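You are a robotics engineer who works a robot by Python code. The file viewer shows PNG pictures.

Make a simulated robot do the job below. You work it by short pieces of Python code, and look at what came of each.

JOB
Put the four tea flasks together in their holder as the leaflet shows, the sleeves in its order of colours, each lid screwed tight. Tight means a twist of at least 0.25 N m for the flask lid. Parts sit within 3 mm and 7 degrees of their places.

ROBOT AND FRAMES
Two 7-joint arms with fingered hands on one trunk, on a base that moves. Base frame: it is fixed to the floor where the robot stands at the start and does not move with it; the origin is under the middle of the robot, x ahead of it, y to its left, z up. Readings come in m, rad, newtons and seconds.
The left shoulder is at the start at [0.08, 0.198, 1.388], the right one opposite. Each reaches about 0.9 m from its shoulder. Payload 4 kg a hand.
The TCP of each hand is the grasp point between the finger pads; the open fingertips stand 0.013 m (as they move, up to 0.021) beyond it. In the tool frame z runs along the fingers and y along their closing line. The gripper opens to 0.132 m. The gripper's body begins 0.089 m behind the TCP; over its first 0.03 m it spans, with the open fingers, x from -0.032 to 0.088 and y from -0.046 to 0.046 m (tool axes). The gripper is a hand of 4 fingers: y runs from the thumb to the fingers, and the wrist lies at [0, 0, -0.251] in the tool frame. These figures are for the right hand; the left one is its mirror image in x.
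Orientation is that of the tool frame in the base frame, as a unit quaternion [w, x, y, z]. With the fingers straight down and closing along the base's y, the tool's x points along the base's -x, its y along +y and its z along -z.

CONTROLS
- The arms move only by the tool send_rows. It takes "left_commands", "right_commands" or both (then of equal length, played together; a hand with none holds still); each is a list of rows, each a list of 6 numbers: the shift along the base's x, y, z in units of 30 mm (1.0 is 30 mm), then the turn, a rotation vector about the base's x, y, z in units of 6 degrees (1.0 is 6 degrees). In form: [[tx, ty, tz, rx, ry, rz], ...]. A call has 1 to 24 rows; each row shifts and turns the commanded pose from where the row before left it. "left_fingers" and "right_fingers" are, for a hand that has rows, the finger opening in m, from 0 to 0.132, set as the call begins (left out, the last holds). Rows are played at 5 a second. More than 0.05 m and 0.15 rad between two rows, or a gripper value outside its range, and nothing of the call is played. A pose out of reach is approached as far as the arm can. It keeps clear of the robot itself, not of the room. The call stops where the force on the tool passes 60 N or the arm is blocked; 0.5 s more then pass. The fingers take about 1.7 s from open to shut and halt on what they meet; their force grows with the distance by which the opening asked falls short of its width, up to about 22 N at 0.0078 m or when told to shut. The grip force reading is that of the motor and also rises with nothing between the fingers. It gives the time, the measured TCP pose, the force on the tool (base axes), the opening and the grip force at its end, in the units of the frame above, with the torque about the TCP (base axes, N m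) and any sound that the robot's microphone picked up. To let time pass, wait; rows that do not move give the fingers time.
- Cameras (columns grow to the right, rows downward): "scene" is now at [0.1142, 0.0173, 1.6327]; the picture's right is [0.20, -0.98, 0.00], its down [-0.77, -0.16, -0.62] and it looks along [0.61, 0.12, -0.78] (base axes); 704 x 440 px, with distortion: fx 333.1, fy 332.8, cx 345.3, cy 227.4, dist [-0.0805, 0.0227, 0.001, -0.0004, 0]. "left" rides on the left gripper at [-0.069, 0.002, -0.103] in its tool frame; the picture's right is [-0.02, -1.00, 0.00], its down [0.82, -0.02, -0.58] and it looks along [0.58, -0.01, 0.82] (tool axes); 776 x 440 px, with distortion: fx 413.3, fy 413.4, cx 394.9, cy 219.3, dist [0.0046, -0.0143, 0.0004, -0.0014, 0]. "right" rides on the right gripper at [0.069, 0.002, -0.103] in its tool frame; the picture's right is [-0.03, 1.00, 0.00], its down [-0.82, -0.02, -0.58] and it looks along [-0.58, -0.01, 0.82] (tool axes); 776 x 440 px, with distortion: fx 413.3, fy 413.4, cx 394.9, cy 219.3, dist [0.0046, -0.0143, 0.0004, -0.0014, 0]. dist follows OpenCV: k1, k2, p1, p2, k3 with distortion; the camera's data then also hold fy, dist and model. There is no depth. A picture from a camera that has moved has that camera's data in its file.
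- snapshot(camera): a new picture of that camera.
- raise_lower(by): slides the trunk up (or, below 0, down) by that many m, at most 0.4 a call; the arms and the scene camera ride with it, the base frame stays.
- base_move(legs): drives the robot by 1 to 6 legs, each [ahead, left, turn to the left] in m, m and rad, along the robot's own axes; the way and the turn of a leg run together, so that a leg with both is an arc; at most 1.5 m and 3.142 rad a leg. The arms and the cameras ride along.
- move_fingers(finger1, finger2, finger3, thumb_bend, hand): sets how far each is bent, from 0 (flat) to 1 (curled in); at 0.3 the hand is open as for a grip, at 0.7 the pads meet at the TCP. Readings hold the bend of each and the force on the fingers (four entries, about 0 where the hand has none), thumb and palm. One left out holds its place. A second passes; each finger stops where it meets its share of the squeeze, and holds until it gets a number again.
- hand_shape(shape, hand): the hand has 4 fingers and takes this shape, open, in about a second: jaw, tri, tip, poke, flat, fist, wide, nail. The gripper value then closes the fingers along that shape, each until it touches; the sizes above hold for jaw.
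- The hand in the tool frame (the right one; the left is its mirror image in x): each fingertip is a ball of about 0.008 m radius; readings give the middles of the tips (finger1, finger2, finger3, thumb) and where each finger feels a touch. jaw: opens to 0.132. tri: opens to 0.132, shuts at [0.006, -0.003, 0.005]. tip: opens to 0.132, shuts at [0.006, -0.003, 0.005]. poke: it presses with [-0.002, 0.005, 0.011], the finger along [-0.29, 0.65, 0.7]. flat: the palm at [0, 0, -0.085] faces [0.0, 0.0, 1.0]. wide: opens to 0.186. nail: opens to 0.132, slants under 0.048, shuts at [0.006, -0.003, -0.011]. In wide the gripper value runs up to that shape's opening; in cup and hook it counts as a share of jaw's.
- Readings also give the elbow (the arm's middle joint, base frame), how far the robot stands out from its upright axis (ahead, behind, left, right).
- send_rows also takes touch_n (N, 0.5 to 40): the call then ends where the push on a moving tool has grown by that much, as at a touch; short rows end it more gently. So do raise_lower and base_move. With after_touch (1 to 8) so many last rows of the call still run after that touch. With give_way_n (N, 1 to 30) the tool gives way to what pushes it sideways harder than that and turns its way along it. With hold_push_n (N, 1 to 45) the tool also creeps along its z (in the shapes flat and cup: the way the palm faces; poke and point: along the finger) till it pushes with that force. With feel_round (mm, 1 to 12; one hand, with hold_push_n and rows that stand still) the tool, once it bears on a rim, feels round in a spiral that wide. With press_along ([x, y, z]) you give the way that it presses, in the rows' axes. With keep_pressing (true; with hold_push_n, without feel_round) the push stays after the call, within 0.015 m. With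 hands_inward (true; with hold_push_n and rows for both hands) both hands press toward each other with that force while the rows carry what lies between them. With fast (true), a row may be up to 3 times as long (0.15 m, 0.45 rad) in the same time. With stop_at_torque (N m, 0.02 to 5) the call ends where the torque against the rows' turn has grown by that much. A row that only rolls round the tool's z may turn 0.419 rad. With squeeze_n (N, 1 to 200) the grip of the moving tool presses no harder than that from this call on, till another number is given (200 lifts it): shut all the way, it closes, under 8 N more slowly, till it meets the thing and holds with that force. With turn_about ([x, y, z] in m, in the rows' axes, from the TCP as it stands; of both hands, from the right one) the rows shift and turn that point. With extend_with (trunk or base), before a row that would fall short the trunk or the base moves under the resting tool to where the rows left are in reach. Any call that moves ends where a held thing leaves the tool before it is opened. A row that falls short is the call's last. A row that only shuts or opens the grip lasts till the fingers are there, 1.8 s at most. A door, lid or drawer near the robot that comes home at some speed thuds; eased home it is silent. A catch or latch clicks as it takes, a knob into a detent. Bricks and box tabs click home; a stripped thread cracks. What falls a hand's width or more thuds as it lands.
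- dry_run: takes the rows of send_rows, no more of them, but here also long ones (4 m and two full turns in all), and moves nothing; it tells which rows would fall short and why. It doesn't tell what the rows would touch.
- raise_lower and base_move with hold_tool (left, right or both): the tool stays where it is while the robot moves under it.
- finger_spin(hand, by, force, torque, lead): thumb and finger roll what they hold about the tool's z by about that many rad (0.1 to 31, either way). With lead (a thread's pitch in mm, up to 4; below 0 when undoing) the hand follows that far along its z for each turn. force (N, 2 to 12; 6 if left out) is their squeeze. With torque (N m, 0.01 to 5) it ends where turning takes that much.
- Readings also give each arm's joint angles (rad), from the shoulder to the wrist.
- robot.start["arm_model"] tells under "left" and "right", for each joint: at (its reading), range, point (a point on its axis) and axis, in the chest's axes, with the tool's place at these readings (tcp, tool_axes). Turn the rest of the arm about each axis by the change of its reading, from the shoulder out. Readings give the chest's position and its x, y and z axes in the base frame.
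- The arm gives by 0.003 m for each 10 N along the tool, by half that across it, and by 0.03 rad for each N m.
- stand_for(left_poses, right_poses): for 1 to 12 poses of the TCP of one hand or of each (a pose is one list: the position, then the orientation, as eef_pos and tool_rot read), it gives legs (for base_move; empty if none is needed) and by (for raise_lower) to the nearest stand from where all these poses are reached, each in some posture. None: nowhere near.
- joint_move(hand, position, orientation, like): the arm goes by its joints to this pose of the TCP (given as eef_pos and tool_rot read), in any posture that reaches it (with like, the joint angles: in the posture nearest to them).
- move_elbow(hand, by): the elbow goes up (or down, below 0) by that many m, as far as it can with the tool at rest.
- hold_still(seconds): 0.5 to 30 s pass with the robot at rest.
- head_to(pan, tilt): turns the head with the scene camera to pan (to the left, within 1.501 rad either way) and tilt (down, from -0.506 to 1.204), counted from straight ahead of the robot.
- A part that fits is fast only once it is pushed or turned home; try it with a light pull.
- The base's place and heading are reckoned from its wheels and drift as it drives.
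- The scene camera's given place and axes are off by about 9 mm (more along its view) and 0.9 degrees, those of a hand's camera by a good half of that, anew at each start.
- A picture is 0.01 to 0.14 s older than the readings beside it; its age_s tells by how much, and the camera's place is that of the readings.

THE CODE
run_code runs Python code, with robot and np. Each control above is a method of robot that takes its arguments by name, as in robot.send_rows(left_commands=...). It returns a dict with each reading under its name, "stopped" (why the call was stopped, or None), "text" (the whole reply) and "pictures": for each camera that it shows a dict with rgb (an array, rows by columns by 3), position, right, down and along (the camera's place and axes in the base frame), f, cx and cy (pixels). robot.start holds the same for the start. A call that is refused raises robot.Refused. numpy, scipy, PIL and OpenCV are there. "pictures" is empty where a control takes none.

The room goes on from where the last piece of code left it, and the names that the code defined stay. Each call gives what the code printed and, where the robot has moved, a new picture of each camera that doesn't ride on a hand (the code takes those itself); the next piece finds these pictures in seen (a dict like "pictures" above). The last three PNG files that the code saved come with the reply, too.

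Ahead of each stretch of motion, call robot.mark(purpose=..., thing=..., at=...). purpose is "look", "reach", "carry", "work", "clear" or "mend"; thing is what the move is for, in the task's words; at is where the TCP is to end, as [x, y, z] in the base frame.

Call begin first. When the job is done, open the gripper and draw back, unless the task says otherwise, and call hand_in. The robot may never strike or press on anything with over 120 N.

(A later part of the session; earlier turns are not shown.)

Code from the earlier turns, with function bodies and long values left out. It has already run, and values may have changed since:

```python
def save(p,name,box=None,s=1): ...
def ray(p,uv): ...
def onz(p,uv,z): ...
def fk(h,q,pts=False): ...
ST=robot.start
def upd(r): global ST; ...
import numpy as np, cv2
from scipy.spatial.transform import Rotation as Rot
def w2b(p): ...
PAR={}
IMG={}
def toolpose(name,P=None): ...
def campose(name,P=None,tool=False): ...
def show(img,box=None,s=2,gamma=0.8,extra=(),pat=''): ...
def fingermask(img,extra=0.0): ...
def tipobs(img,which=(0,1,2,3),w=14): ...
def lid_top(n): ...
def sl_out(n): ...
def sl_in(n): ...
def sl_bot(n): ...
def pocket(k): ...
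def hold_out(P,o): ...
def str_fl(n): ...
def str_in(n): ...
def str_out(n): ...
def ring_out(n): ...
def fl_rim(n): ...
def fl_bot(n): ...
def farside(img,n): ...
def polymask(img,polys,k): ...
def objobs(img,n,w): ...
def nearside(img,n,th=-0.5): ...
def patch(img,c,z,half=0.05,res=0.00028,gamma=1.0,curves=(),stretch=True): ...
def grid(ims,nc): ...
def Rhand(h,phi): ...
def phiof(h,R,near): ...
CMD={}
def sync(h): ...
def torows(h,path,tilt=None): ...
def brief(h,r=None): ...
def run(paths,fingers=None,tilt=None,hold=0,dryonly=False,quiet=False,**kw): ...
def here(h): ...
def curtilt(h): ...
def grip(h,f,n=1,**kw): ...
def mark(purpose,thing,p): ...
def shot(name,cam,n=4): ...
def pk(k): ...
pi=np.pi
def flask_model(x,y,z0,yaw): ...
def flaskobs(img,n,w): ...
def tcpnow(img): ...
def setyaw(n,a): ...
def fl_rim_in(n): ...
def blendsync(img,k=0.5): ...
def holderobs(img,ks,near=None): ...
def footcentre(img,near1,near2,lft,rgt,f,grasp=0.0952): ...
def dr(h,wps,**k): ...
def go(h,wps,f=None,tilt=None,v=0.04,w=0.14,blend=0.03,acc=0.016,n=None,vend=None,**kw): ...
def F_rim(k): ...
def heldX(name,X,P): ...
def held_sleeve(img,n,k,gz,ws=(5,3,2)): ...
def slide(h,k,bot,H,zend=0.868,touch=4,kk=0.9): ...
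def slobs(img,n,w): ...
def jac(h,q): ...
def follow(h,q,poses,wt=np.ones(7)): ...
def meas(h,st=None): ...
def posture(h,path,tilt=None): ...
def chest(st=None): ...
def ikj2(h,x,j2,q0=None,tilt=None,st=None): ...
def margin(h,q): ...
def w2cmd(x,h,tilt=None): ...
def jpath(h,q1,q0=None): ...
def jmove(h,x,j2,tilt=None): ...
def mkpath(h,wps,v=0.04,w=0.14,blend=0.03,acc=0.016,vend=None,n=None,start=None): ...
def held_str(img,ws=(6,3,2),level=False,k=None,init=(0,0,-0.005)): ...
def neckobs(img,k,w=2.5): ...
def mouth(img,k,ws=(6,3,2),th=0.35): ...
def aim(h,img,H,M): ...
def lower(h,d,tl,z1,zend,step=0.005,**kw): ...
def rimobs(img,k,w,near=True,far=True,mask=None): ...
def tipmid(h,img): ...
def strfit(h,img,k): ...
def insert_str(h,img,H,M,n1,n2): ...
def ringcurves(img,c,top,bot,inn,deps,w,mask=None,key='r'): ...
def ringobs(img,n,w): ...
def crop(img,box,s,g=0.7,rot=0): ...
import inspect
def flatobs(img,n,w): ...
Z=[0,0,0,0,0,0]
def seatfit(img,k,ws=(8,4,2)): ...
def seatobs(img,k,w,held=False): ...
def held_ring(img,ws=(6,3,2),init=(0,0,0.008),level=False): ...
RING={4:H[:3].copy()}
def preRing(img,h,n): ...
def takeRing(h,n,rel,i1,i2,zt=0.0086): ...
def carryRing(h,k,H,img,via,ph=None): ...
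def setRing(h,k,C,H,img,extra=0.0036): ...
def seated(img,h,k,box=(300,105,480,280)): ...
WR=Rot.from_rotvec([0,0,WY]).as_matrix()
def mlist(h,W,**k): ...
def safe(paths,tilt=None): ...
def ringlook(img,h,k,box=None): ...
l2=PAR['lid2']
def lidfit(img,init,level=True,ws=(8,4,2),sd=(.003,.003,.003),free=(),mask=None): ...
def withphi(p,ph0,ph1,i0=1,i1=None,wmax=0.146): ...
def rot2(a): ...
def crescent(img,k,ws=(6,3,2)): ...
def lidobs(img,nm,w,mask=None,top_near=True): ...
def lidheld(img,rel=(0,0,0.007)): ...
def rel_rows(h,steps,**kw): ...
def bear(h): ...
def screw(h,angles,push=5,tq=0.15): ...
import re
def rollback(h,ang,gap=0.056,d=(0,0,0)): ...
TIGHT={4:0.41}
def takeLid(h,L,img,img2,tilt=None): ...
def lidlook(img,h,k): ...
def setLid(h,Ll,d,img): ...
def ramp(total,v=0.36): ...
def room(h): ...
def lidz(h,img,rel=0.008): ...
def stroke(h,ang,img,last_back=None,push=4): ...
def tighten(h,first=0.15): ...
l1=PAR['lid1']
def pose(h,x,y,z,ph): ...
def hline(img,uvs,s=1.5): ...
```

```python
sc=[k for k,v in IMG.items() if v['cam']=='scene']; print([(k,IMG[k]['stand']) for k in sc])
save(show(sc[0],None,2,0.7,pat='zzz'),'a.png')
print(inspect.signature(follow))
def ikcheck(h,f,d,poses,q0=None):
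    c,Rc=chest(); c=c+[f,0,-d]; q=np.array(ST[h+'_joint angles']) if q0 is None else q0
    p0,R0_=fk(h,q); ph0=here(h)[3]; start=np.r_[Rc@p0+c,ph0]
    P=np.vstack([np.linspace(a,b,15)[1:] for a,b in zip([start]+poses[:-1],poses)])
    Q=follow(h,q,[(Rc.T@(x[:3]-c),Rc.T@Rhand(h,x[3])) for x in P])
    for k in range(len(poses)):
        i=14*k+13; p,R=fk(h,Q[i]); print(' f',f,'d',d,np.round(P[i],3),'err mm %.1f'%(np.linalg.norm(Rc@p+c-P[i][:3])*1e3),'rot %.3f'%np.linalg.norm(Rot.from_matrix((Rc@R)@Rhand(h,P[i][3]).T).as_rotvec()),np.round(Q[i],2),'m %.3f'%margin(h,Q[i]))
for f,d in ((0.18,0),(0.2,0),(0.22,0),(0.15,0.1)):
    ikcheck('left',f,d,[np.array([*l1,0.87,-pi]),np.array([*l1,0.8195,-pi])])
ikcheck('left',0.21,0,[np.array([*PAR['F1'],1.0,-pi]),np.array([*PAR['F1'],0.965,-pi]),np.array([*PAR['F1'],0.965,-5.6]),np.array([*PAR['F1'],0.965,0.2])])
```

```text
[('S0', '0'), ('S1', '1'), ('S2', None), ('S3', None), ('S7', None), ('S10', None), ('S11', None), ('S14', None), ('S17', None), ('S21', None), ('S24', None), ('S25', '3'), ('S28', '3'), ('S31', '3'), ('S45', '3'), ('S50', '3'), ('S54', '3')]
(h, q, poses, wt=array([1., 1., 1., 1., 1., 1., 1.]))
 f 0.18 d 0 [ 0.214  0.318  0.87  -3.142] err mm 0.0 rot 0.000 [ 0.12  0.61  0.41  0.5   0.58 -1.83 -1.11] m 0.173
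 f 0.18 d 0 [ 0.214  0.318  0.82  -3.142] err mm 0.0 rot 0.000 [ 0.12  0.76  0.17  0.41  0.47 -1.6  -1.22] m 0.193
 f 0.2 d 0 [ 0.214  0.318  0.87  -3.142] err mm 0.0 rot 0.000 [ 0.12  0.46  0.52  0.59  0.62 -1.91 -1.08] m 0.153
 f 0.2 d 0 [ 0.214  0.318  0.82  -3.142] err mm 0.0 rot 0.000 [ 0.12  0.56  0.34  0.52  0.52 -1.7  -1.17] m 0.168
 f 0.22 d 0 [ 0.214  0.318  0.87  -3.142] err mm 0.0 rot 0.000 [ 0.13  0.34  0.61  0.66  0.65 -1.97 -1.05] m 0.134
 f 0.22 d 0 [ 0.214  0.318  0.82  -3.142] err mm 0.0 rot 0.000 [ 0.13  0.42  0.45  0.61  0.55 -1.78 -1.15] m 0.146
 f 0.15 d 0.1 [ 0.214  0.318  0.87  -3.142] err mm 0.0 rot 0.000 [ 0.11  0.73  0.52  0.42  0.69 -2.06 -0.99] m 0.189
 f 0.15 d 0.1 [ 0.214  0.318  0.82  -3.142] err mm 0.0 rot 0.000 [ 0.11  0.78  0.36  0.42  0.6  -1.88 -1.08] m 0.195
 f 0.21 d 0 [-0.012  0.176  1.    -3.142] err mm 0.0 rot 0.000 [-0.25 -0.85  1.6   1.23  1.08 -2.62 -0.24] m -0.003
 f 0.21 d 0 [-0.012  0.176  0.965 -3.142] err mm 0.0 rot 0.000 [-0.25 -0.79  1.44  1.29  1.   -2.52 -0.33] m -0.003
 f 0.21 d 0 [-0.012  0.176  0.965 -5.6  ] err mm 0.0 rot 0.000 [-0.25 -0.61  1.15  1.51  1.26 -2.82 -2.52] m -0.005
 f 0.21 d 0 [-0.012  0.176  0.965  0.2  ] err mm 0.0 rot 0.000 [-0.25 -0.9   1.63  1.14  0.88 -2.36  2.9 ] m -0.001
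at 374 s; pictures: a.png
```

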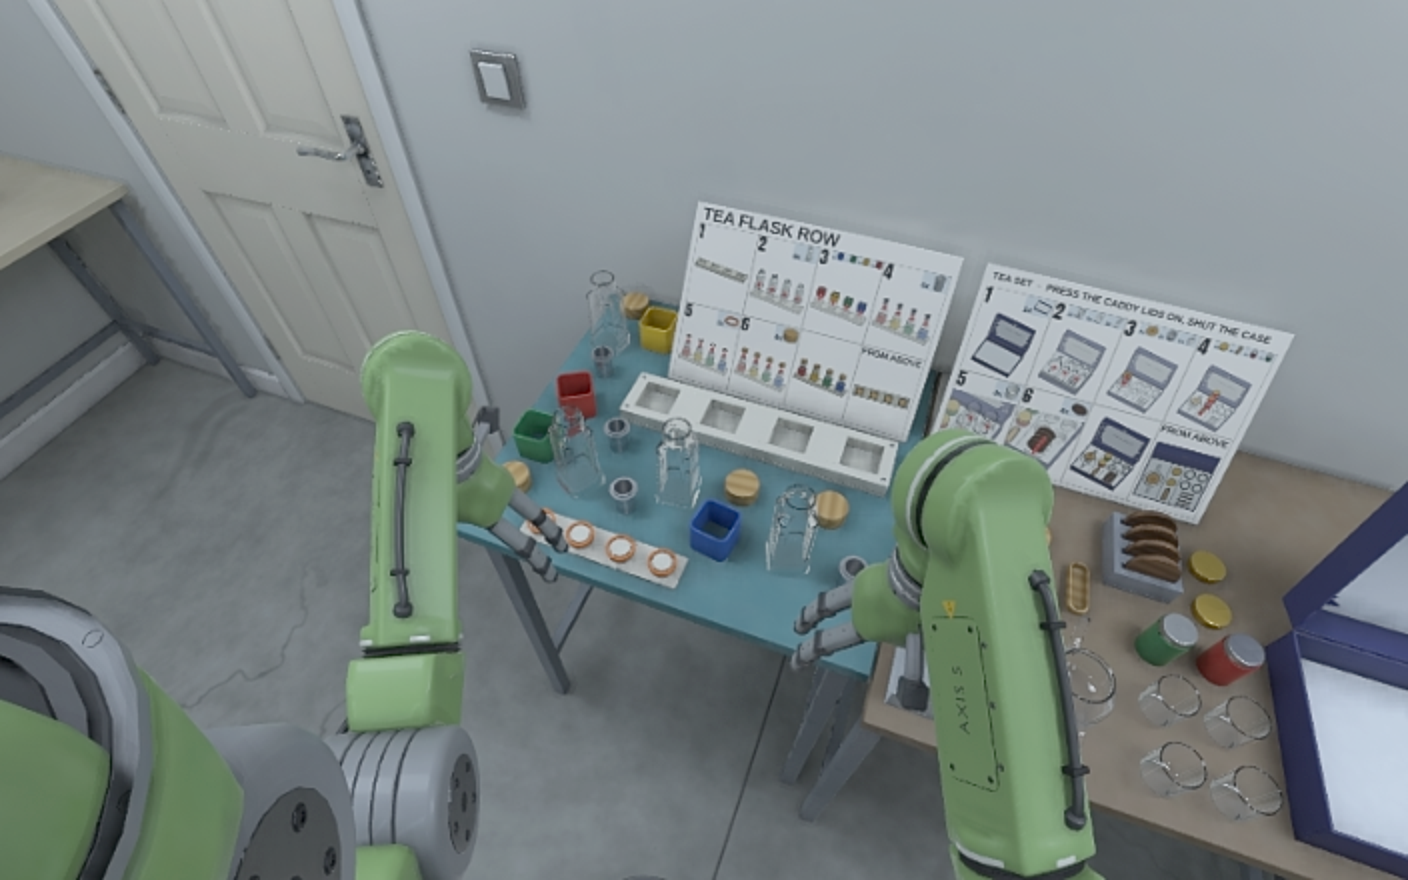

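```python
h0=here('right'); mark('clear','lid for flask 3',(-0.31,-0.08,0.92))
r=grip('right',0.062); sync('right'); hr=here('right'); hl=here('left')
WPR=[(hr[0],hr[1],1.005,hr[3]),(hr[0]-0.10,hr[1]-0.005,1.0,hr[3]),(-0.31,-0.07,0.915,pi)]
WPL=[(l2[0]+0.025,l2[1]-0.008,0.868,hl[3]),(l2[0],l2[1],0.852,hl[3])]
mlist('right',WPR,blend=[0.02,0.05]); mlist('left',WPL,blend=0.025)
pr=mkpath('right',WPR,blend=[0.02,0.05]); pl=mkpath('left',WPL,blend=0.025,n=len(pr))
safe({'left':pl,'right':pr})
mark('reach','lid for flask 2',(l2[0],l2[1],0.8195))
r=upd(robot.hand_shape(shape='jaw',hand='left'))
r=run({'left':pl,'right':pr},{'left':0.062},squeeze_n=200)
shot('L111','left'); L=lidfit('L111',[*PAR['lid2'],0.8265],sd=(.003,.003,.001))
save(show('L111',None,2,0.7,pat='L111:'),'a.png')
```

```text
right t=375.4 stop=None pos [-0.0114 -0.0549  0.9649] phi 2.877 err mm [ 1.2 -0.2  0. ] rot [-0.    -0.002 -0.022] F [-0.2 -0.  -0.3] T [0.02 0.01 0.02] gap 0.0625 grip 0.0 ff [0.0, 0.1, 0.1, 0.1, 0.1, 0.0] q [-0.175, 0.435, 0.403, 1.127, 2.093, 2.58, 0.958] chestz 1.3693
   >> left_mean force: [-0.19, -0.05, -0.18]
   >> right_mean force: [-0.87, 0.4, 1.25]
   >> right joints allow a turn about the tool's z of: [2.094, -4.189]
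n 14 min -0.0071 at [-0.206 -0.065  0.96   3.003] [-0.25 -0.55  1.13  1.46] end 0.0262 [-0.34 -0.79  0.84  1.9   2.12  2.55  0.89]
n 6 min -0.0045 at [-0.237  0.324  0.852 -4.644] [ 0.25 -0.53  0.75  1.6 ] end -0.0045 [ 0.25 -0.53  0.75  1.6   0.82 -2.27 -2.5 ]
left t=379.6 stop=None pos [-0.2353  0.3251  0.8518] phi -4.646 err mm [ 1.5  1.2 -0.2] rot [ 0.002 -0.004 -0.002] F [-0.4  0.2  0.9] T [-0.01  0.01  0.  ] gap 0.0614 grip 0.0 ff [0.0, 0.0, 0.0, 0.0, 0.1, 0.0] q [0.253, -0.529, 0.752, 1.58, 0.812, -2.257, -2.515] chestz 1.3705
   >> left joints allow a turn about the tool's z of: [0.524, -2.618]
   >> right joints allow a turn about the tool's z of: [2.269, -4.014]
right t=379.6 stop=None pos [-0.3087 -0.0686  0.9135] phi 3.148 err mm [ 1.3  1.4 -1.5] rot [0.002 0.004 0.006] F [-0.1  0.5 -0.6] T [-0.    0.03 -0.01] gap 0.0624 grip 0.2 ff [0.0, 0.1, 0.0, 0.0, 0.0, 0.0] q [-0.337, -0.717, 0.749, 1.951, 2.061, 2.623, 0.82] chestz 1.3705
   >> left joints allow a turn about the tool's z of: [0.524, -2.618]
   >> right joints allow a turn about the tool's z of: [2.269, -4.014]
lid [-0.2368  0.3244  0.826   0.      0.      0.    ] sd [0.0001 0.0001 0.0002 0.0001 0.0001 0.0001] rel tcp [-0.0015 -0.001  -0.0262]
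L111:lt n=54 med=0.05 rms=0.13 | L111:lb n=22 med=-0.17 rms=0.23 | L111:ln n=19 med=0.13 rms=0.22 |
at 380 s; pictures: scene, a.png
```

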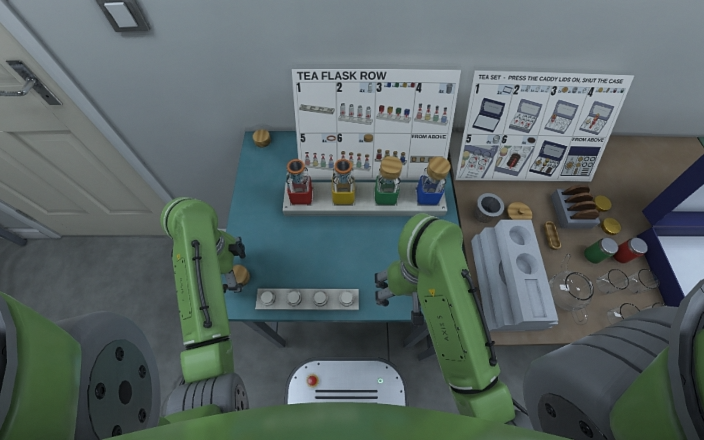

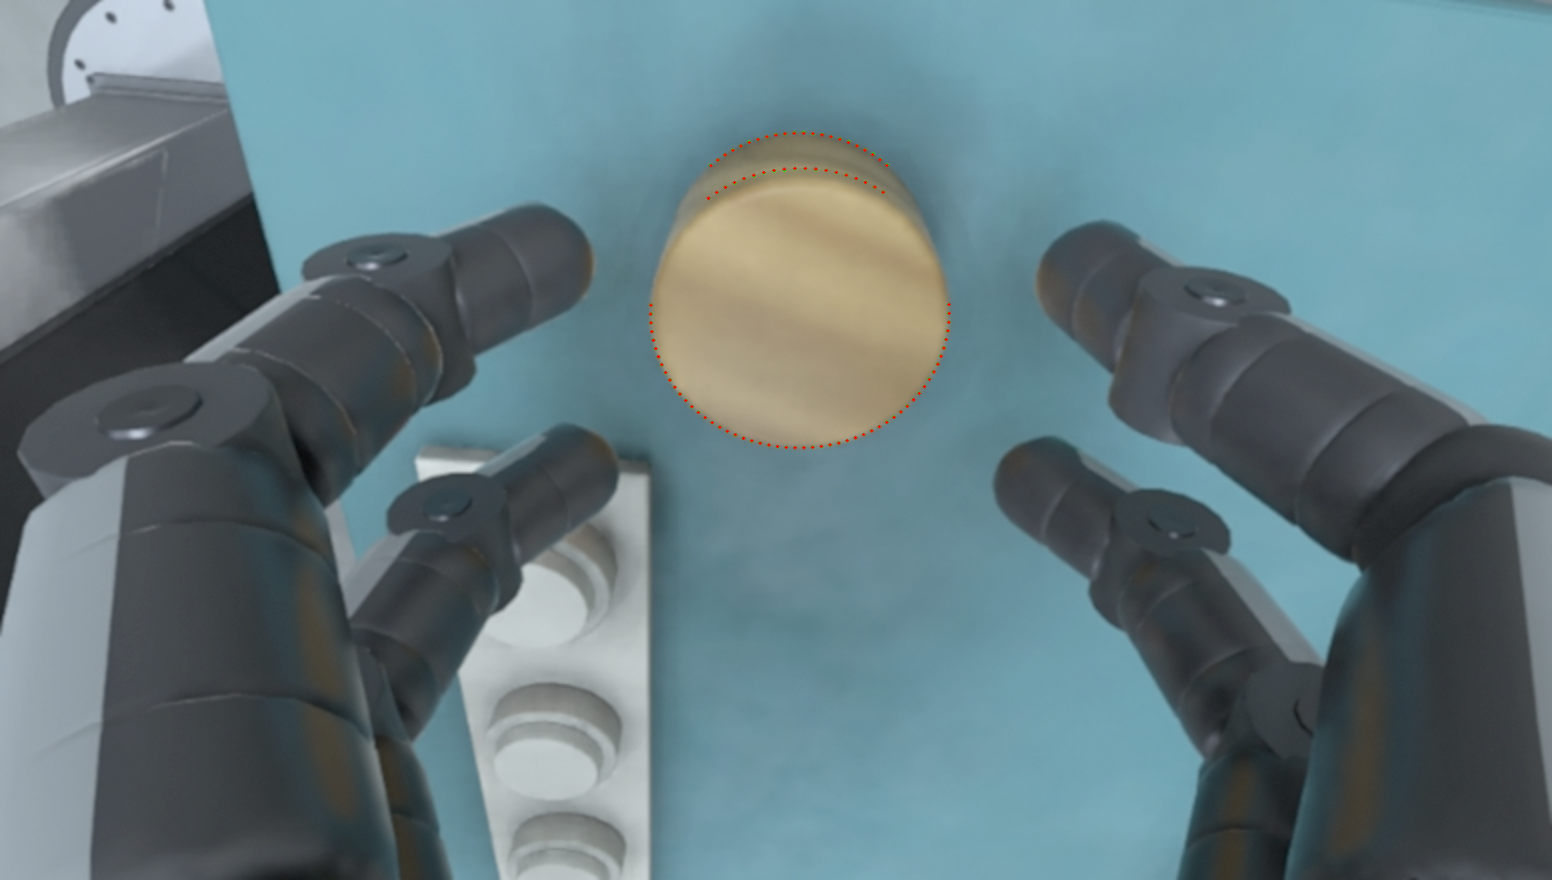

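```python
L=takeLid('left',L,'L111','L112'); save(show('L112',(270,0,530,290),3,0.7,pat='L112:'),'b.png')
t=toolpose('L112')[0]; off=(L[:3]-t)
assert ST['left_grip_force']>12 and np.abs(L[4:]).max()<0.04
blendsync('L112',0.5); h0=here('left'); ph=-2.7; T=(PAR['F2']+RING[2][:2])/2-rot2(ph-h0[3])@off[:2]
p=mkpath('left',[(h0[0]+0.004,h0[1]-0.002,0.85,h0[3]),(-0.11,0.15,1.012,h0[3]),(T[0],T[1],1.006,h0[3])],blend=[0.02,0.05],n=18)
p=withphi(p,h0[3],ph,2,len(p)); Q,m=posture('left',p); print(len(p),m)
safe({'left':p})
mark('carry','lid for flask 2',(T[0],T[1],0.972))
r=run({'left':p})
Ll,Cr=lidlook('L113','left',2)
```

```text
left t=380.6 stop=None pos [-0.2365  0.3252  0.8192] phi -4.646 err mm [ 1.8  2.3 -0. ] rot [ 0.003 -0.002 -0.002] F [-0.1 -0.2 -0.1] T [ 0.01  0.03 -0.02] gap 0.054 grip 0.0 ff [0.1, 0.1, 0.0, 0.0, 0.0, 0.1] q [0.253, -0.49, 0.66, 1.548, 0.728, -2.121, -2.597] chestz 1.3705
   >> left joints allow a turn about the tool's z of: [0.349, -3.84]
left t=382.1 stop=None pos [-0.2366  0.3251  0.8192] phi -4.646 err mm [ 1.7  2.2 -0. ] rot [ 0.002 -0.004 -0.002] F [ 0.2  0.6 -1. ] T [ 0.02 -0.01  0.01] gap 0.0331 grip 22.1 ff [19.4, 20.7, 17.7, 0.0, 20.5, 0.0] q [0.253, -0.492, 0.66, 1.55, 0.728, -2.121, -2.597] chestz 1.3705
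   >> left_mean force: [0.3, -0.21, 0.23]
   >> left_touch: [[-0.0163, 0.0197, 0.0038], [0.0155, 0.0212, 0.0043], [0.0165, -0.0193, 0.0055], [-0.0172, -0.0176, 0.0046]]
   >> right_mean force: [0.07, 0.07, 0.14]
   >> left joints allow a turn about the tool's z of: [0.349, -3.84]
lid [-0.2381  0.3251  0.8274  0.     -0.     -0.    ] sd [0.0001 0.0001 0.0002 0.0001 0.0001 0.0001] rel tcp [-0.0011 -0.0006  0.0076]
L112:lt n=55 med=-0.06 rms=0.21 | L112:lb n=22 med=0.23 rms=0.32 | L112:ln n=19 med=-0.27 rms=0.30 | 
lid [-0.2381  0.3252  0.8273  0.     -0.0069  0.0005] sd [0.0001 0.0001 0.0002 0.0001 0.0032 0.0071] rel tcp [-0.0011 -0.0006  0.0075]
L112:lt n=55 med=-0.01 rms=0.16 | L112:lb n=22 med=-0.04 rms=0.19 | L112:ln n=19 med=-0.01 rms=0.13 | 
tcp [-0.237   0.3257  0.8198] dev mm [1.3 2.8 0.6]
18 -0.005604382677220972
left t=386.2 stop=None pos [-0.0127  0.0607  1.0066] phi -2.702 err mm [ 0.7 -0.6  0.6] rot [ 0.004  0.001 -0.002] F [-0.6  0.   0. ] T [ 0.01  0.01 -0.02] gap 0.033 grip 22.0 ff [20.7, 22.5, 20.0, 0.0, 23.6, 0.0] q [-0.36, 0.398, 1.044, 0.347, 0.801, -2.243, 0.031] chestz 1.3687
   >> left_touch: [[-0.0158, 0.0197, 0.0041], [0.0161, 0.0207, 0.0044], [0.0164, -0.0194, 0.0047], [-0.0164, -0.0178, 0.0043]]
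   >> left joints allow a turn about the tool's z of: [3.316, -2.967]
[-0.0125  0.0605  1.0061]
lid [-0.0114  0.0598  1.0134  0.     -0.      0.    ] sd [0.0001 0.0001 0.0002 0.0001 0.0001 0.0001] rel tcp [ 0.0011 -0.0007  0.0072]
L113:lt n=54 med=0.01 rms=0.27 | L113:lb n=22 med=-0.10 rms=1.07 | L113:ln n=19 med=0.04 rms=0.15 | 
lid [-0.0114  0.0598  1.0134  0.      0.0001  0.0019] sd [0.0001 0.0001 0.0002 0.0001 0.0066 0.0046] rel tcp [ 0.0011 -0.0007  0.0073]
L113:lt n=54 med=0.02 rms=0.28 | L113:lb n=22 med=-0.02 rms=0.27 | L113:ln n=19 med=-0.02 rms=0.14 | 
ring [-0.0122  0.0602  0.9606] [0.0002 0.0002 0.0006] vs stored [ 0.2867 -1.114 ]
L113:cr n=38 med=0.03 rms=0.20 | 
to ring [-0.7749  0.3267] to flask (abs) [-0.8629  0.079 ]
at 386 s; pictures: scene, b.png, a.png
```

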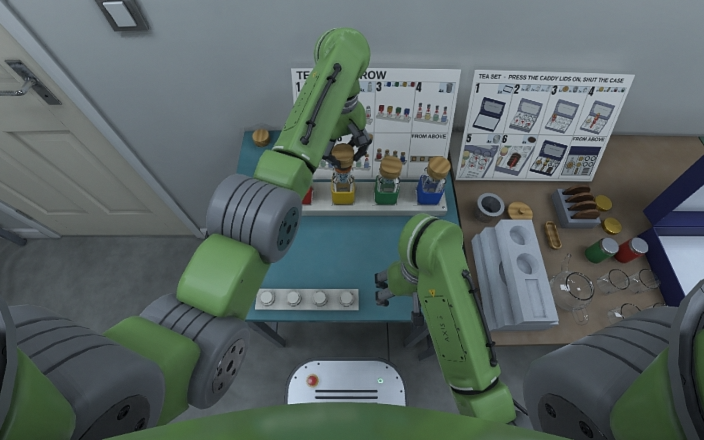

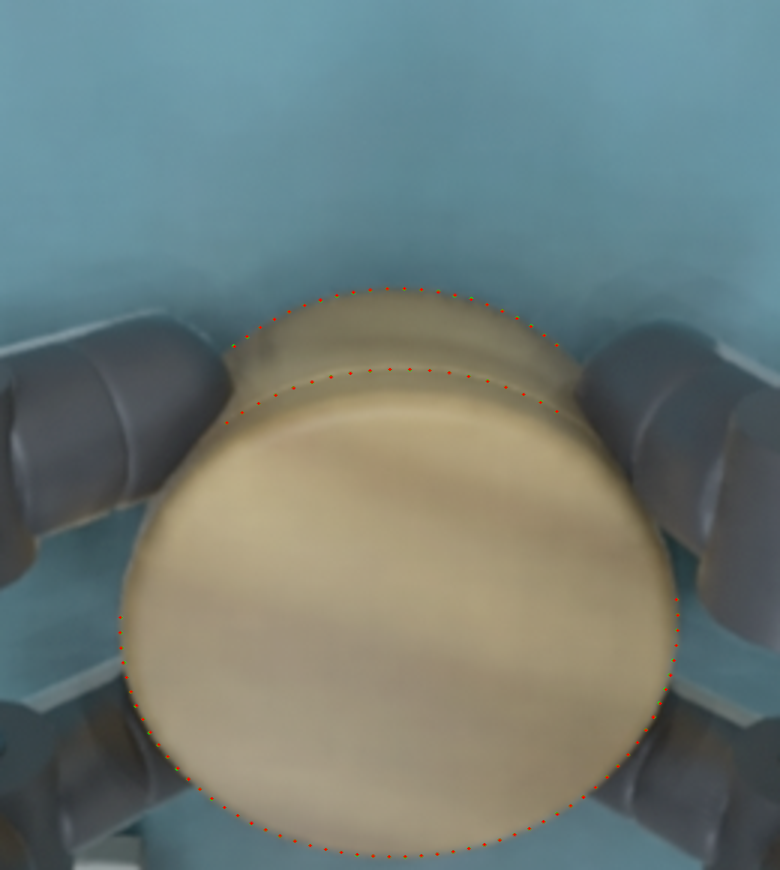

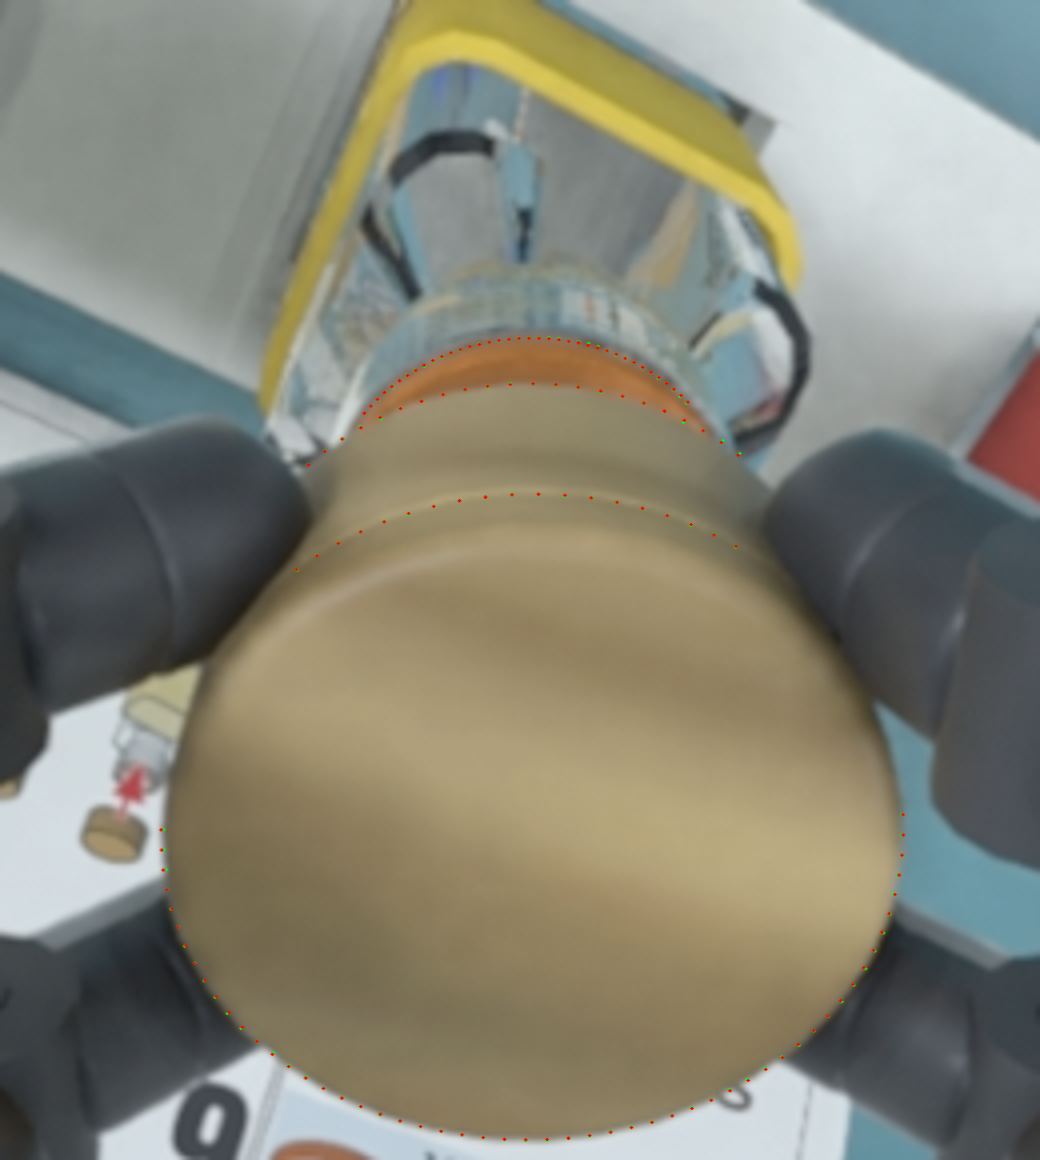

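```python
L=setLid('left',Ll,(-0.0008,0.0002),'L114'); print(room('left'))
```

```text
left t=389.1 stop=stopped in row 10 (left hand): the force on the tool changed by as much as was asked; the commanded pose now lies on the row's line, as far along as the tool got pos [-0.0138  0.0604  0.9733] phi -2.696 err mm [ 0.3 -1.2  4.2] rot [0.006 0.002 0.004] F [-0.3  1.1 -0.5] T [ 0.01 -0.02  0.  ] gap 0.0327 grip 22.1 ff [20.9, 22.8, 20.6, 0.0, 23.9, 0.1] q [-0.361, 0.38, 0.974, 0.377, 0.745, -2.152, -0.016] chestz 1.3687
   >> left_touch: [[-0.0161, 0.0208, 0.003], [0.0158, 0.0212, 0.0038], [0.0162, -0.0189, 0.0051], [-0.016, -0.0178, 0.0059]]
   >> left joints allow a turn about the tool's z of: [3.142, -3.142]
   >> stopped in row 10 (left hand): the force on the tool changed by as much as was asked; the commanded pose now lies on the row's line, as far along as the tool got
lid [-0.0122  0.0593  0.98    0.      0.     -0.    ] sd [0.0001 0.0001 0.0002 0.0001 0.0001 0.0001] rel tcp [ 0.0011 -0.0006  0.0072]
L114:lt n=51 med=-0.04 rms=0.50 | L114:lb n=22 med=0.27 rms=0.92 | L114:ln n=19 med=-0.03 rms=0.15 | 
lid [-0.0122  0.0593  0.9799  0.      0.0029 -0.0024] sd [0.0001 0.0001 0.0002 0.0001 0.0068 0.0046] rel tcp [ 0.0011 -0.0006  0.0071]
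L114:lt n=51 med=0.01 rms=0.43 | L114:lb n=22 med=0.11 rms=0.62 | L114:ln n=19 med=0.01 rms=0.13 | 
(3.142, 3.142)
at 389 s; pictures: scene, a.png
```

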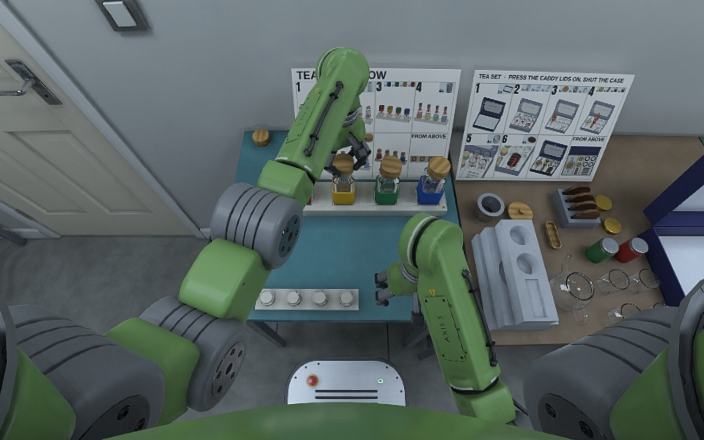

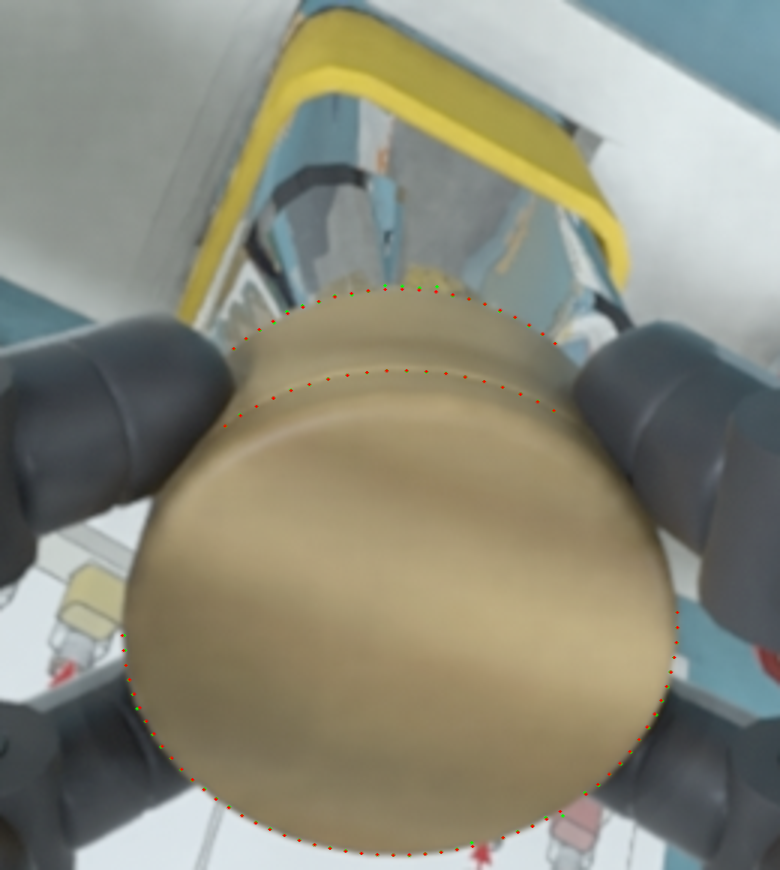

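```python
def screw(h,angles,push=5,tq=0.15,about=None):
    z0=meas(h)[0][2]; p0=here(h)[3]
    rows=[[0,0,0,0,0,float(-a/np.radians(6))] for a in angles]
    kw=dict(hold_push_n=push) if push else {}
    if tq: kw['stop_at_torque']=tq
    if about is not None:
        try: r=upd(robot.send_rows(**{h+'_commands':rows},turn_about=[float(v) for v in WR@np.r_[about,0]],**kw))
        except robot.Refused as e: print('refused',e); about=None
    if about is None: r=upd(robot.send_rows(**{h+'_commands':rows},**kw))
    k=len(angles)
    if r['stopped']:
        m=re.search(r'row (\d+)',r['stopped']); k=int(m.group(1)) if m else k
    CMD[h]['phi']=p0-sum(angles[:k])
    sync(h); brief(h); print('turned %.2f rad, sank %.1f mm'%(p0-here(h)[3],(z0-meas(h)[0][2])*1e3)); return r
mark('work','lid for flask 2',(*here('left')[:2],0.962))
t=toolpose('L114')[0]
r=screw('left',ramp(2.9),push=4,tq=0.15,about=(L[:2]-t[:2]))
L,t=lidz('left','L115'); print(room('left'))
assert not r['stopped']
r=rollback('left',5.8,d=(*((L[:2]-t[:2])*0.8),L[2]-t[2]-0.007+0.001))
L,t=lidz('left','L116'); save(show('L116',(270,0,530,290),3,0.7,pat='L116:'),'a.png')
```

```text
left t=391.6 stop=None pos [-0.0109  0.0597  0.9714] phi -5.605 err mm [0. 0. 0.] rot [0. 0. 0.] F [1.2 0.4 2.2] T [ 0.02 -0.06  0.06] gap 0.0327 grip 22.1 ff [21.6, 22.9, 20.3, 0.1, 24.4, 0.1] q [-0.36, 0.454, 0.628, 0.778, 0.878, -2.358, -2.793] chestz 1.3687
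   >> left_touch: [[-0.0158, 0.0201, 0.0039], [0.0158, 0.021, 0.0035], [0.0161, -0.0189, 0.0036], [-0.0158, -0.0181, 0.0049]]
   >> left joints allow a turn about the tool's z of: [0.175, -5.934]
turned 2.91 rad, sank 1.9 mm
lid [-0.0121  0.0604  0.9791  0.     -0.      0.    ] sd [0.0001 0.0001 0.0002 0.0001 0.0001 0.0001] rel tcp [-0.0012  0.0005  0.0076]
L115:lt n=54 med=-0.00 rms=0.20 | L115:lb n=22 med=0.45 rms=0.78 | L115:ln n=17 med=-0.12 rms=0.19 | 
LID TOP 0.9791
(0.175, 5.934)
left t=396.6 stop=None pos [-0.0135  0.0587  0.9715] phi 0.200 err mm [0. 0. 0.] rot [0. 0. 0.] F [ 0.5  0.4 -0.2] T [-0.01 -0.   -0.02] gap 0.0564 grip 0.0 ff [0.0, 0.0, 0.0, 0.0, 0.1, 0.0] q [-0.36, 0.403, 1.159, 0.058, 0.651, -1.977, 2.782] chestz 1.3646
   >> left joints allow a turn about the tool's z of: [6.109, -0.175]
lid [-0.0127  0.0603  0.9779  0.      0.      0.    ] sd [0.0001 0.0001 0.0002 0.0001 0.0001 0.0001] rel tcp [0.0002 0.0006 0.0067]
L116:lt n=54 med=-0.02 rms=0.35 | L116:lb n=22 med=-0.17 rms=0.58 | L116:ln n=17 med=0.00 rms=0.22 | 
LID TOP 0.9779
at 397 s; pictures: scene, a.png
```

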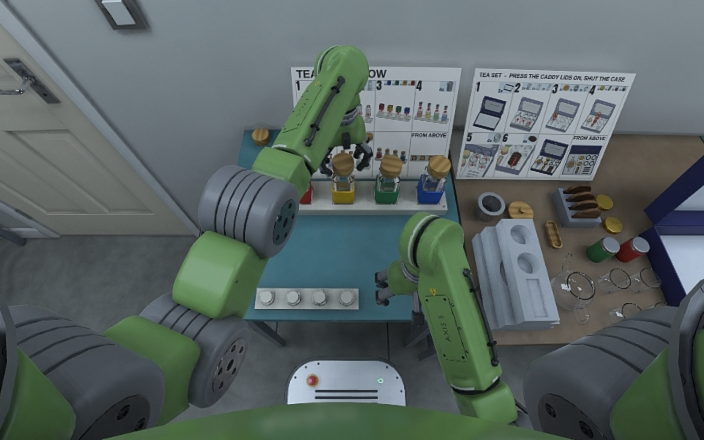

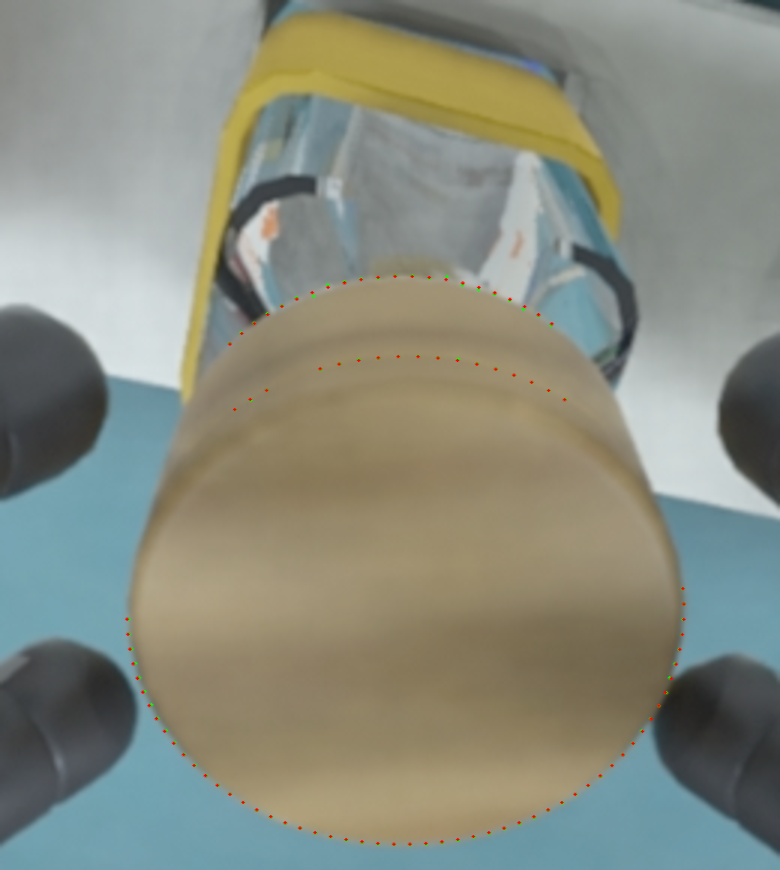

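```python
def stroke(h,ang,img,back=None,push=4):
    upd(robot.send_rows(**{h+'_commands':[Z],h+'_fingers':0.0}))
    r=screw(h,ramp(ang),push=push,tq=0.15)
    L,t=lidz(h,img+'a',0.008); print(room(h))
    if r['stopped']: return r,L,t
    dz=float(np.clip(L[2]-t[2]-0.0068,-0.001,0.002))
    rollback(h,back or ang,d=(*np.clip((L[:2]-t[:2])*0.5,-0.001,0.001),dz))
    L,t=lidz(h,img+'b',0.007); save(show(img+'b',(270,0,530,290),3,0.7,pat=img+'b:'),'a.png'); return r,L,t
r,L,t=stroke('left',5.8,'L117')
if not r['stopped'] and L[2]>0.9738 and np.abs(L[:2]-t[:2]).max()<0.0025:
    r,L,t=stroke('left',5.8,'L118',back=5.7)
```

```text
left t=402.9 stop=None pos [-0.0121  0.0605  0.9679] phi -5.607 err mm [0. 0. 0.] rot [0. 0. 0.] F [ 0.4 -0.7  3. ] T [0.01 0.02 0.07] gap 0.0349 grip 21.9 ff [20.1, 21.4, 19.2, 0.0, 22.4, 0.1] q [-0.36, 0.473, 0.564, 0.843, 0.909, -2.398, -2.768] chestz 1.3636
   >> left_touch: [[-0.016, 0.0198, 0.0044], [0.0165, 0.0197, 0.0042], [0.0164, -0.019, 0.0047], [-0.0169, -0.0197, 0.0034]]
   >> left joints allow a turn about the tool's z of: [0.349, -5.934]
turned 5.81 rad, sank 2.7 mm
lid [-0.0121  0.0611  0.9755  0.     -0.      0.    ] sd [0.0001 0.0001 0.0002 0.0001 0.0001 0.0001] rel tcp [0.0005 0.0008 0.0083]
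L117a:lt n=54 med=-0.02 rms=0.24 | L117a:lb n=22 med=0.57 rms=0.73 | L117a:ln n=15 med=-0.19 rms=0.24 | 
LID TOP 0.9755
(0.349, 5.934)
left t=407.8 stop=None pos [-0.0131  0.0602  0.967 ] phi 0.198 err mm [0. 0. 0.] rot [0. 0. 0.] F [-1.1  0.3 -0.1] T [-0.03  0.01  0.  ] gap 0.0561 grip 0.1 ff [0.0, 0.0, 0.0, 0.0, 0.0, 0.0] q [-0.358, 0.41, 1.175, 0.019, 0.641, -1.955, 2.766] chestz 1.361
   >> left joints allow a turn about the tool's z of: [6.109, -0.175]
lid [-0.0116  0.0602  0.9754  0.     -0.      0.    ] sd [0.0001 0.0001 0.0002 0.0001 0.0001 0.0001] rel tcp [0.0007 0.0001 0.0083]
L117b:lt n=54 med=-0.04 rms=0.37 | L117b:lb n=22 med=-0.04 rms=0.60 | L117b:ln n=20 med=-0.11 rms=0.63 | 
LID TOP 0.9754
left t=413.4 stop=None pos [-0.0128  0.0599  0.9628] phi -5.607 err mm [0. 0. 0.] rot [0. 0. 0.] F [ 0.5 -0.   4.3] T [ 0.02 -0.02  0.06] gap 0.0359 grip 21.8 ff [19.7, 20.6, 18.9, 0.0, 21.5, 0.0] q [-0.36, 0.459, 0.595, 0.82, 0.899, -2.382, -2.779] chestz 1.361
   >> left_touch: [[-0.0164, 0.0202, 0.0038], [0.0161, 0.0185, 0.0037], [0.0157, -0.0189, 0.0044], [-0.0168, -0.0203, 0.0036]]
   >> left joints allow a turn about the tool's z of: [0.349, -5.934]
turned 5.81 rad, sank 3.1 mm
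lid [-0.0118  0.0604  0.9723  0.     -0.      0.    ] sd [0.0001 0.0001 0.0001 0.0001 0.0001 0.0001] rel tcp [0.0009 0.0007 0.0095]
L118a:lt n=54 med=-0.03 rms=0.24 | L118a:lb n=21 med=-0.04 rms=0.77 | L118a:ln n=18 med=-0.07 rms=0.33 | 
LID TOP 0.9723
(0.349, 5.934)
left t=418.1 stop=None pos [-0.0126  0.0621  0.9642] phi 0.102 err mm [0. 0. 0.] rot [0. 0. 0.] F [-0.2 -0.   0.9] T [-0.03 -0.02 -0.02] gap 0.0555 grip 0.1 ff [0.1, 0.1, 0.0, 0.0, 0.0, 0.0] q [-0.358, 0.408, 1.176, 0.019, 0.641, -1.957, 2.669] chestz 1.3591
   >> left joints allow a turn about the tool's z of: [5.934, -0.349]
lid [-0.0118  0.061   0.973   0.     -0.      0.    ] sd [0.0001 0.0001 0.0002 0.0001 0.0001 0.0001] rel tcp [ 0.0005 -0.0005  0.0086]
L118b:lt n=54 med=-0.02 rms=0.25 | L118b:lb n=22 med=0.22 rms=0.63 | L118b:ln n=16 med=-0.44 rms=0.93 | 
LID TOP 0.9730
at 418 s; pictures: scene, a.png
```

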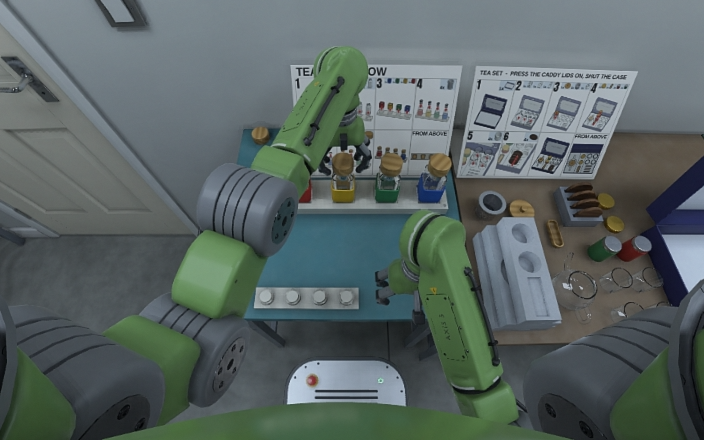

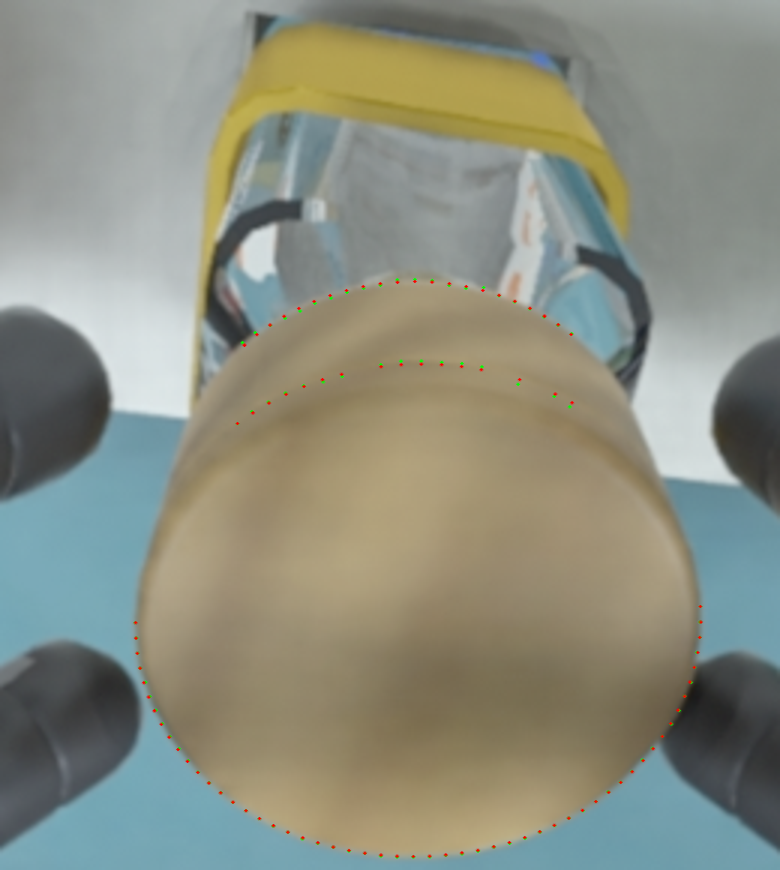

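```python
def finish(h,remain,img):
    upd(robot.send_rows(**{h+'_commands':[Z],h+'_fingers':0.0}))
    fast=max(0,remain-1.9); n=int(np.ceil(fast/0.33)); ang=[0.15]+([fast/n]*n if n else [])+[0.26,0.22,0.18]
    ang+=[0.15]*min(24-len(ang),int((room(h)[0]-0.45-sum(ang))/0.15)); print(np.round(ang,2),sum(ang))
    r=screw(h,ang,push=4,tq=0.13); L,t=lidz(h,img,0.009); print(room(h)); return r,L
r,L=finish('left',4.57,'L119')
if r['stopped'] and L[2]<0.9712:
    TIGHT[2]=tighten('left',0.115)
    L,t=lidz('left','L120',0.009); save(show('L120',(270,0,530,290),3,0.7,pat='L120:'),'a.png')
```

```text
[0.15 0.3  0.3  0.3  0.3  0.3  0.3  0.3  0.3  0.3  0.26 0.22 0.18 0.15 0.15 0.15 0.15 0.15 0.15 0.15 0.15 0.15 0.15 0.15] 5.13
left t=424.6 stop=stopped in row 22 (left hand): the torque grew by the amount asked; the commanded pose is now the measured one pos [-0.0116  0.0608  0.9603] phi -4.504 err mm [0. 0. 0.] rot [0. 0. 0.] F [-0.2 -1.7 -0.2] T [-0.03 -0.01 -0.01] gap 0.0346 grip 21.9 ff [21.4, 21.6, 20.2, 0.0, 21.4, 0.0] q [-0.36, 0.421, 0.744, 0.66, 0.841, -2.302, -1.73] chestz 1.359
   >> left_touch: [[-0.0155, 0.0207, 0.0051], [0.0163, 0.0196, 0.004], [0.0159, -0.0199, 0.0038], [-0.0157, -0.0202, 0.0038]]
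   >> left joints allow a turn about the tool's z of: [1.396, -4.887]
   >> stopped in row 22 (left hand): the torque grew by the amount asked; the commanded pose is now the measured one
turned 4.61 rad, sank 1.9 mm
lid [-0.012   0.0609  0.9704  0.     -0.     -0.    ] sd [0.0001 0.0001 0.0002 0.0001 0.0001 0.0001] rel tcp [-0.      0.0009  0.0102]
L119:lt n=54 med=-0.02 rms=0.40 | L119:lb n=22 med=-0.02 rms=0.44 | L119:ln n=18 med=-0.04 rms=0.27 | 
LID TOP 0.9704
(1.396, 4.887)
left t=426.3 stop=None pos [-0.0117  0.0607  0.9604] phi -4.600 err mm [0. 0. 0.] rot [0. 0. 0.] F [-0.4 -0.8  0.6] T [-0.05  0.    0.36] gap 0.0346 grip 21.9 ff [21.2, 22.9, 19.2, 0.0, 22.5, 0.0] q [-0.36, 0.424, 0.731, 0.672, 0.846, -2.309, -1.824] chestz 1.3591
   >> left_touch: [[-0.0155, 0.0196, 0.0049], [0.0157, 0.0194, 0.0051], [0.0157, -0.0207, 0.005], [-0.0157, -0.0197, 0.0045]]
   >> left joints allow a turn about the tool's z of: [1.222, -5.061]
turned 0.10 rad, sank -0.1 mm
Tz 0.36
lid [-0.012   0.0617  0.9706  0.     -0.      0.    ] sd [0.0001 0.0001 0.0002 0.0001 0.0001 0.0001] rel tcp [0.0001 0.0009 0.0102]
L120:lt n=54 med=-0.00 rms=0.38 | L120:lb n=22 med=-0.17 rms=0.47 | L120:ln n=19 med=0.07 rms=0.23 | 
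LID TOP 0.9706
at 426 s; pictures: scene, a.png
```

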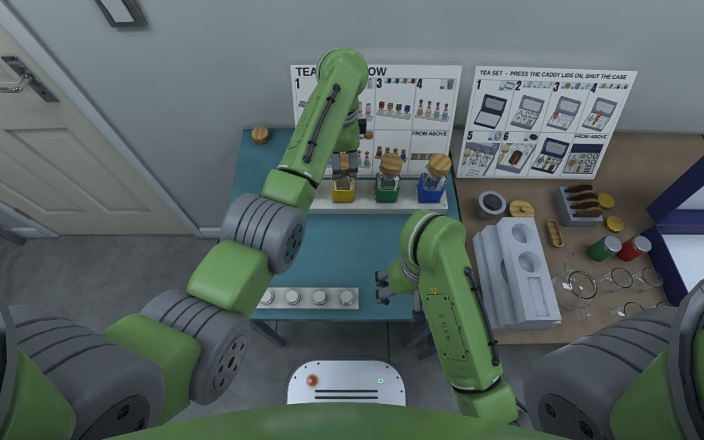

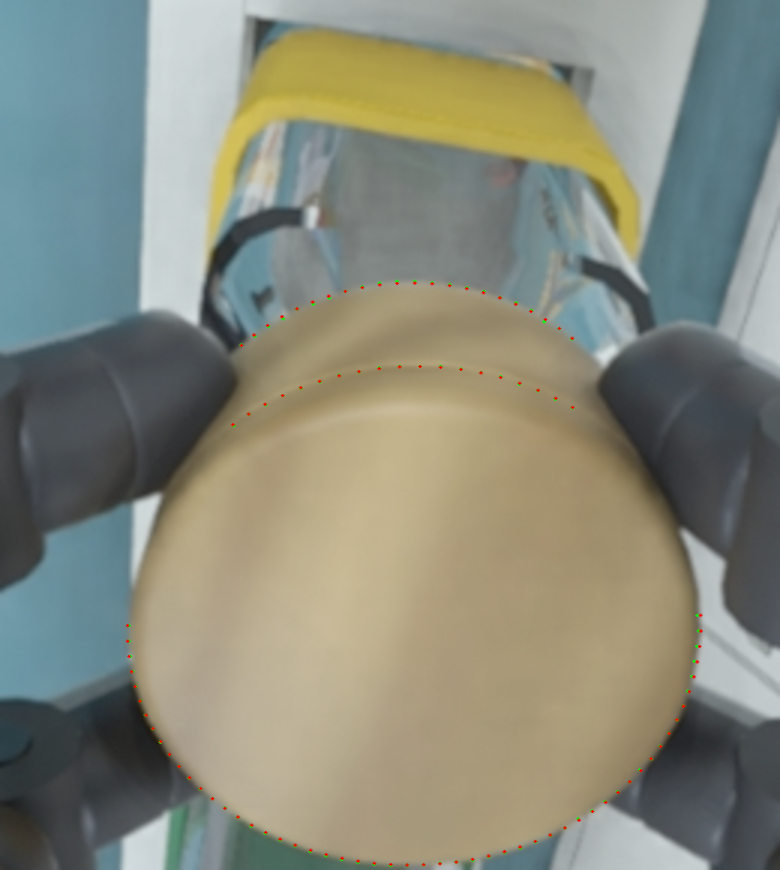

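```python
r=screw('left',[0.013]*2,push=None,tq=0.4); TIGHT[2]=ST['left_wrist_torque'][2]; print('Tz',TIGHT[2])
shot('S121','scene')
save(show('S121',(60,0,400,260),4,0.7,pat='zzz'),'a.png')
save(show('S1',(60,0,400,260),4,0.7,pat='zzz'),'b.png')
save(show('L31',None,2,0.7,pat='zzz'),'c.png')
```

```text
left t=427.2 stop=None pos [-0.0117  0.0607  0.9604] phi -4.627 err mm [0. 0. 0.] rot [0. 0. 0.] F [-0.8 -0.9  0.6] T [-0.06 -0.03  0.44] gap 0.0346 grip 21.8 ff [21.1, 22.9, 19.2, 0.0, 22.6, 0.1] q [-0.36, 0.426, 0.728, 0.674, 0.85, -2.311, -1.845] chestz 1.3591
   >> left_touch: [[-0.0163, 0.0202, 0.0054], [0.0154, 0.019, 0.0051], [0.0158, -0.0194, 0.0049], [-0.0162, -0.0198, 0.0041]]
   >> left joints allow a turn about the tool's z of: [1.222, -5.061]
turned 0.03 rad, sank 0.0 mm
Tz 0.44
at 427 s; pictures: scene, a.png, b.png, c.png
```

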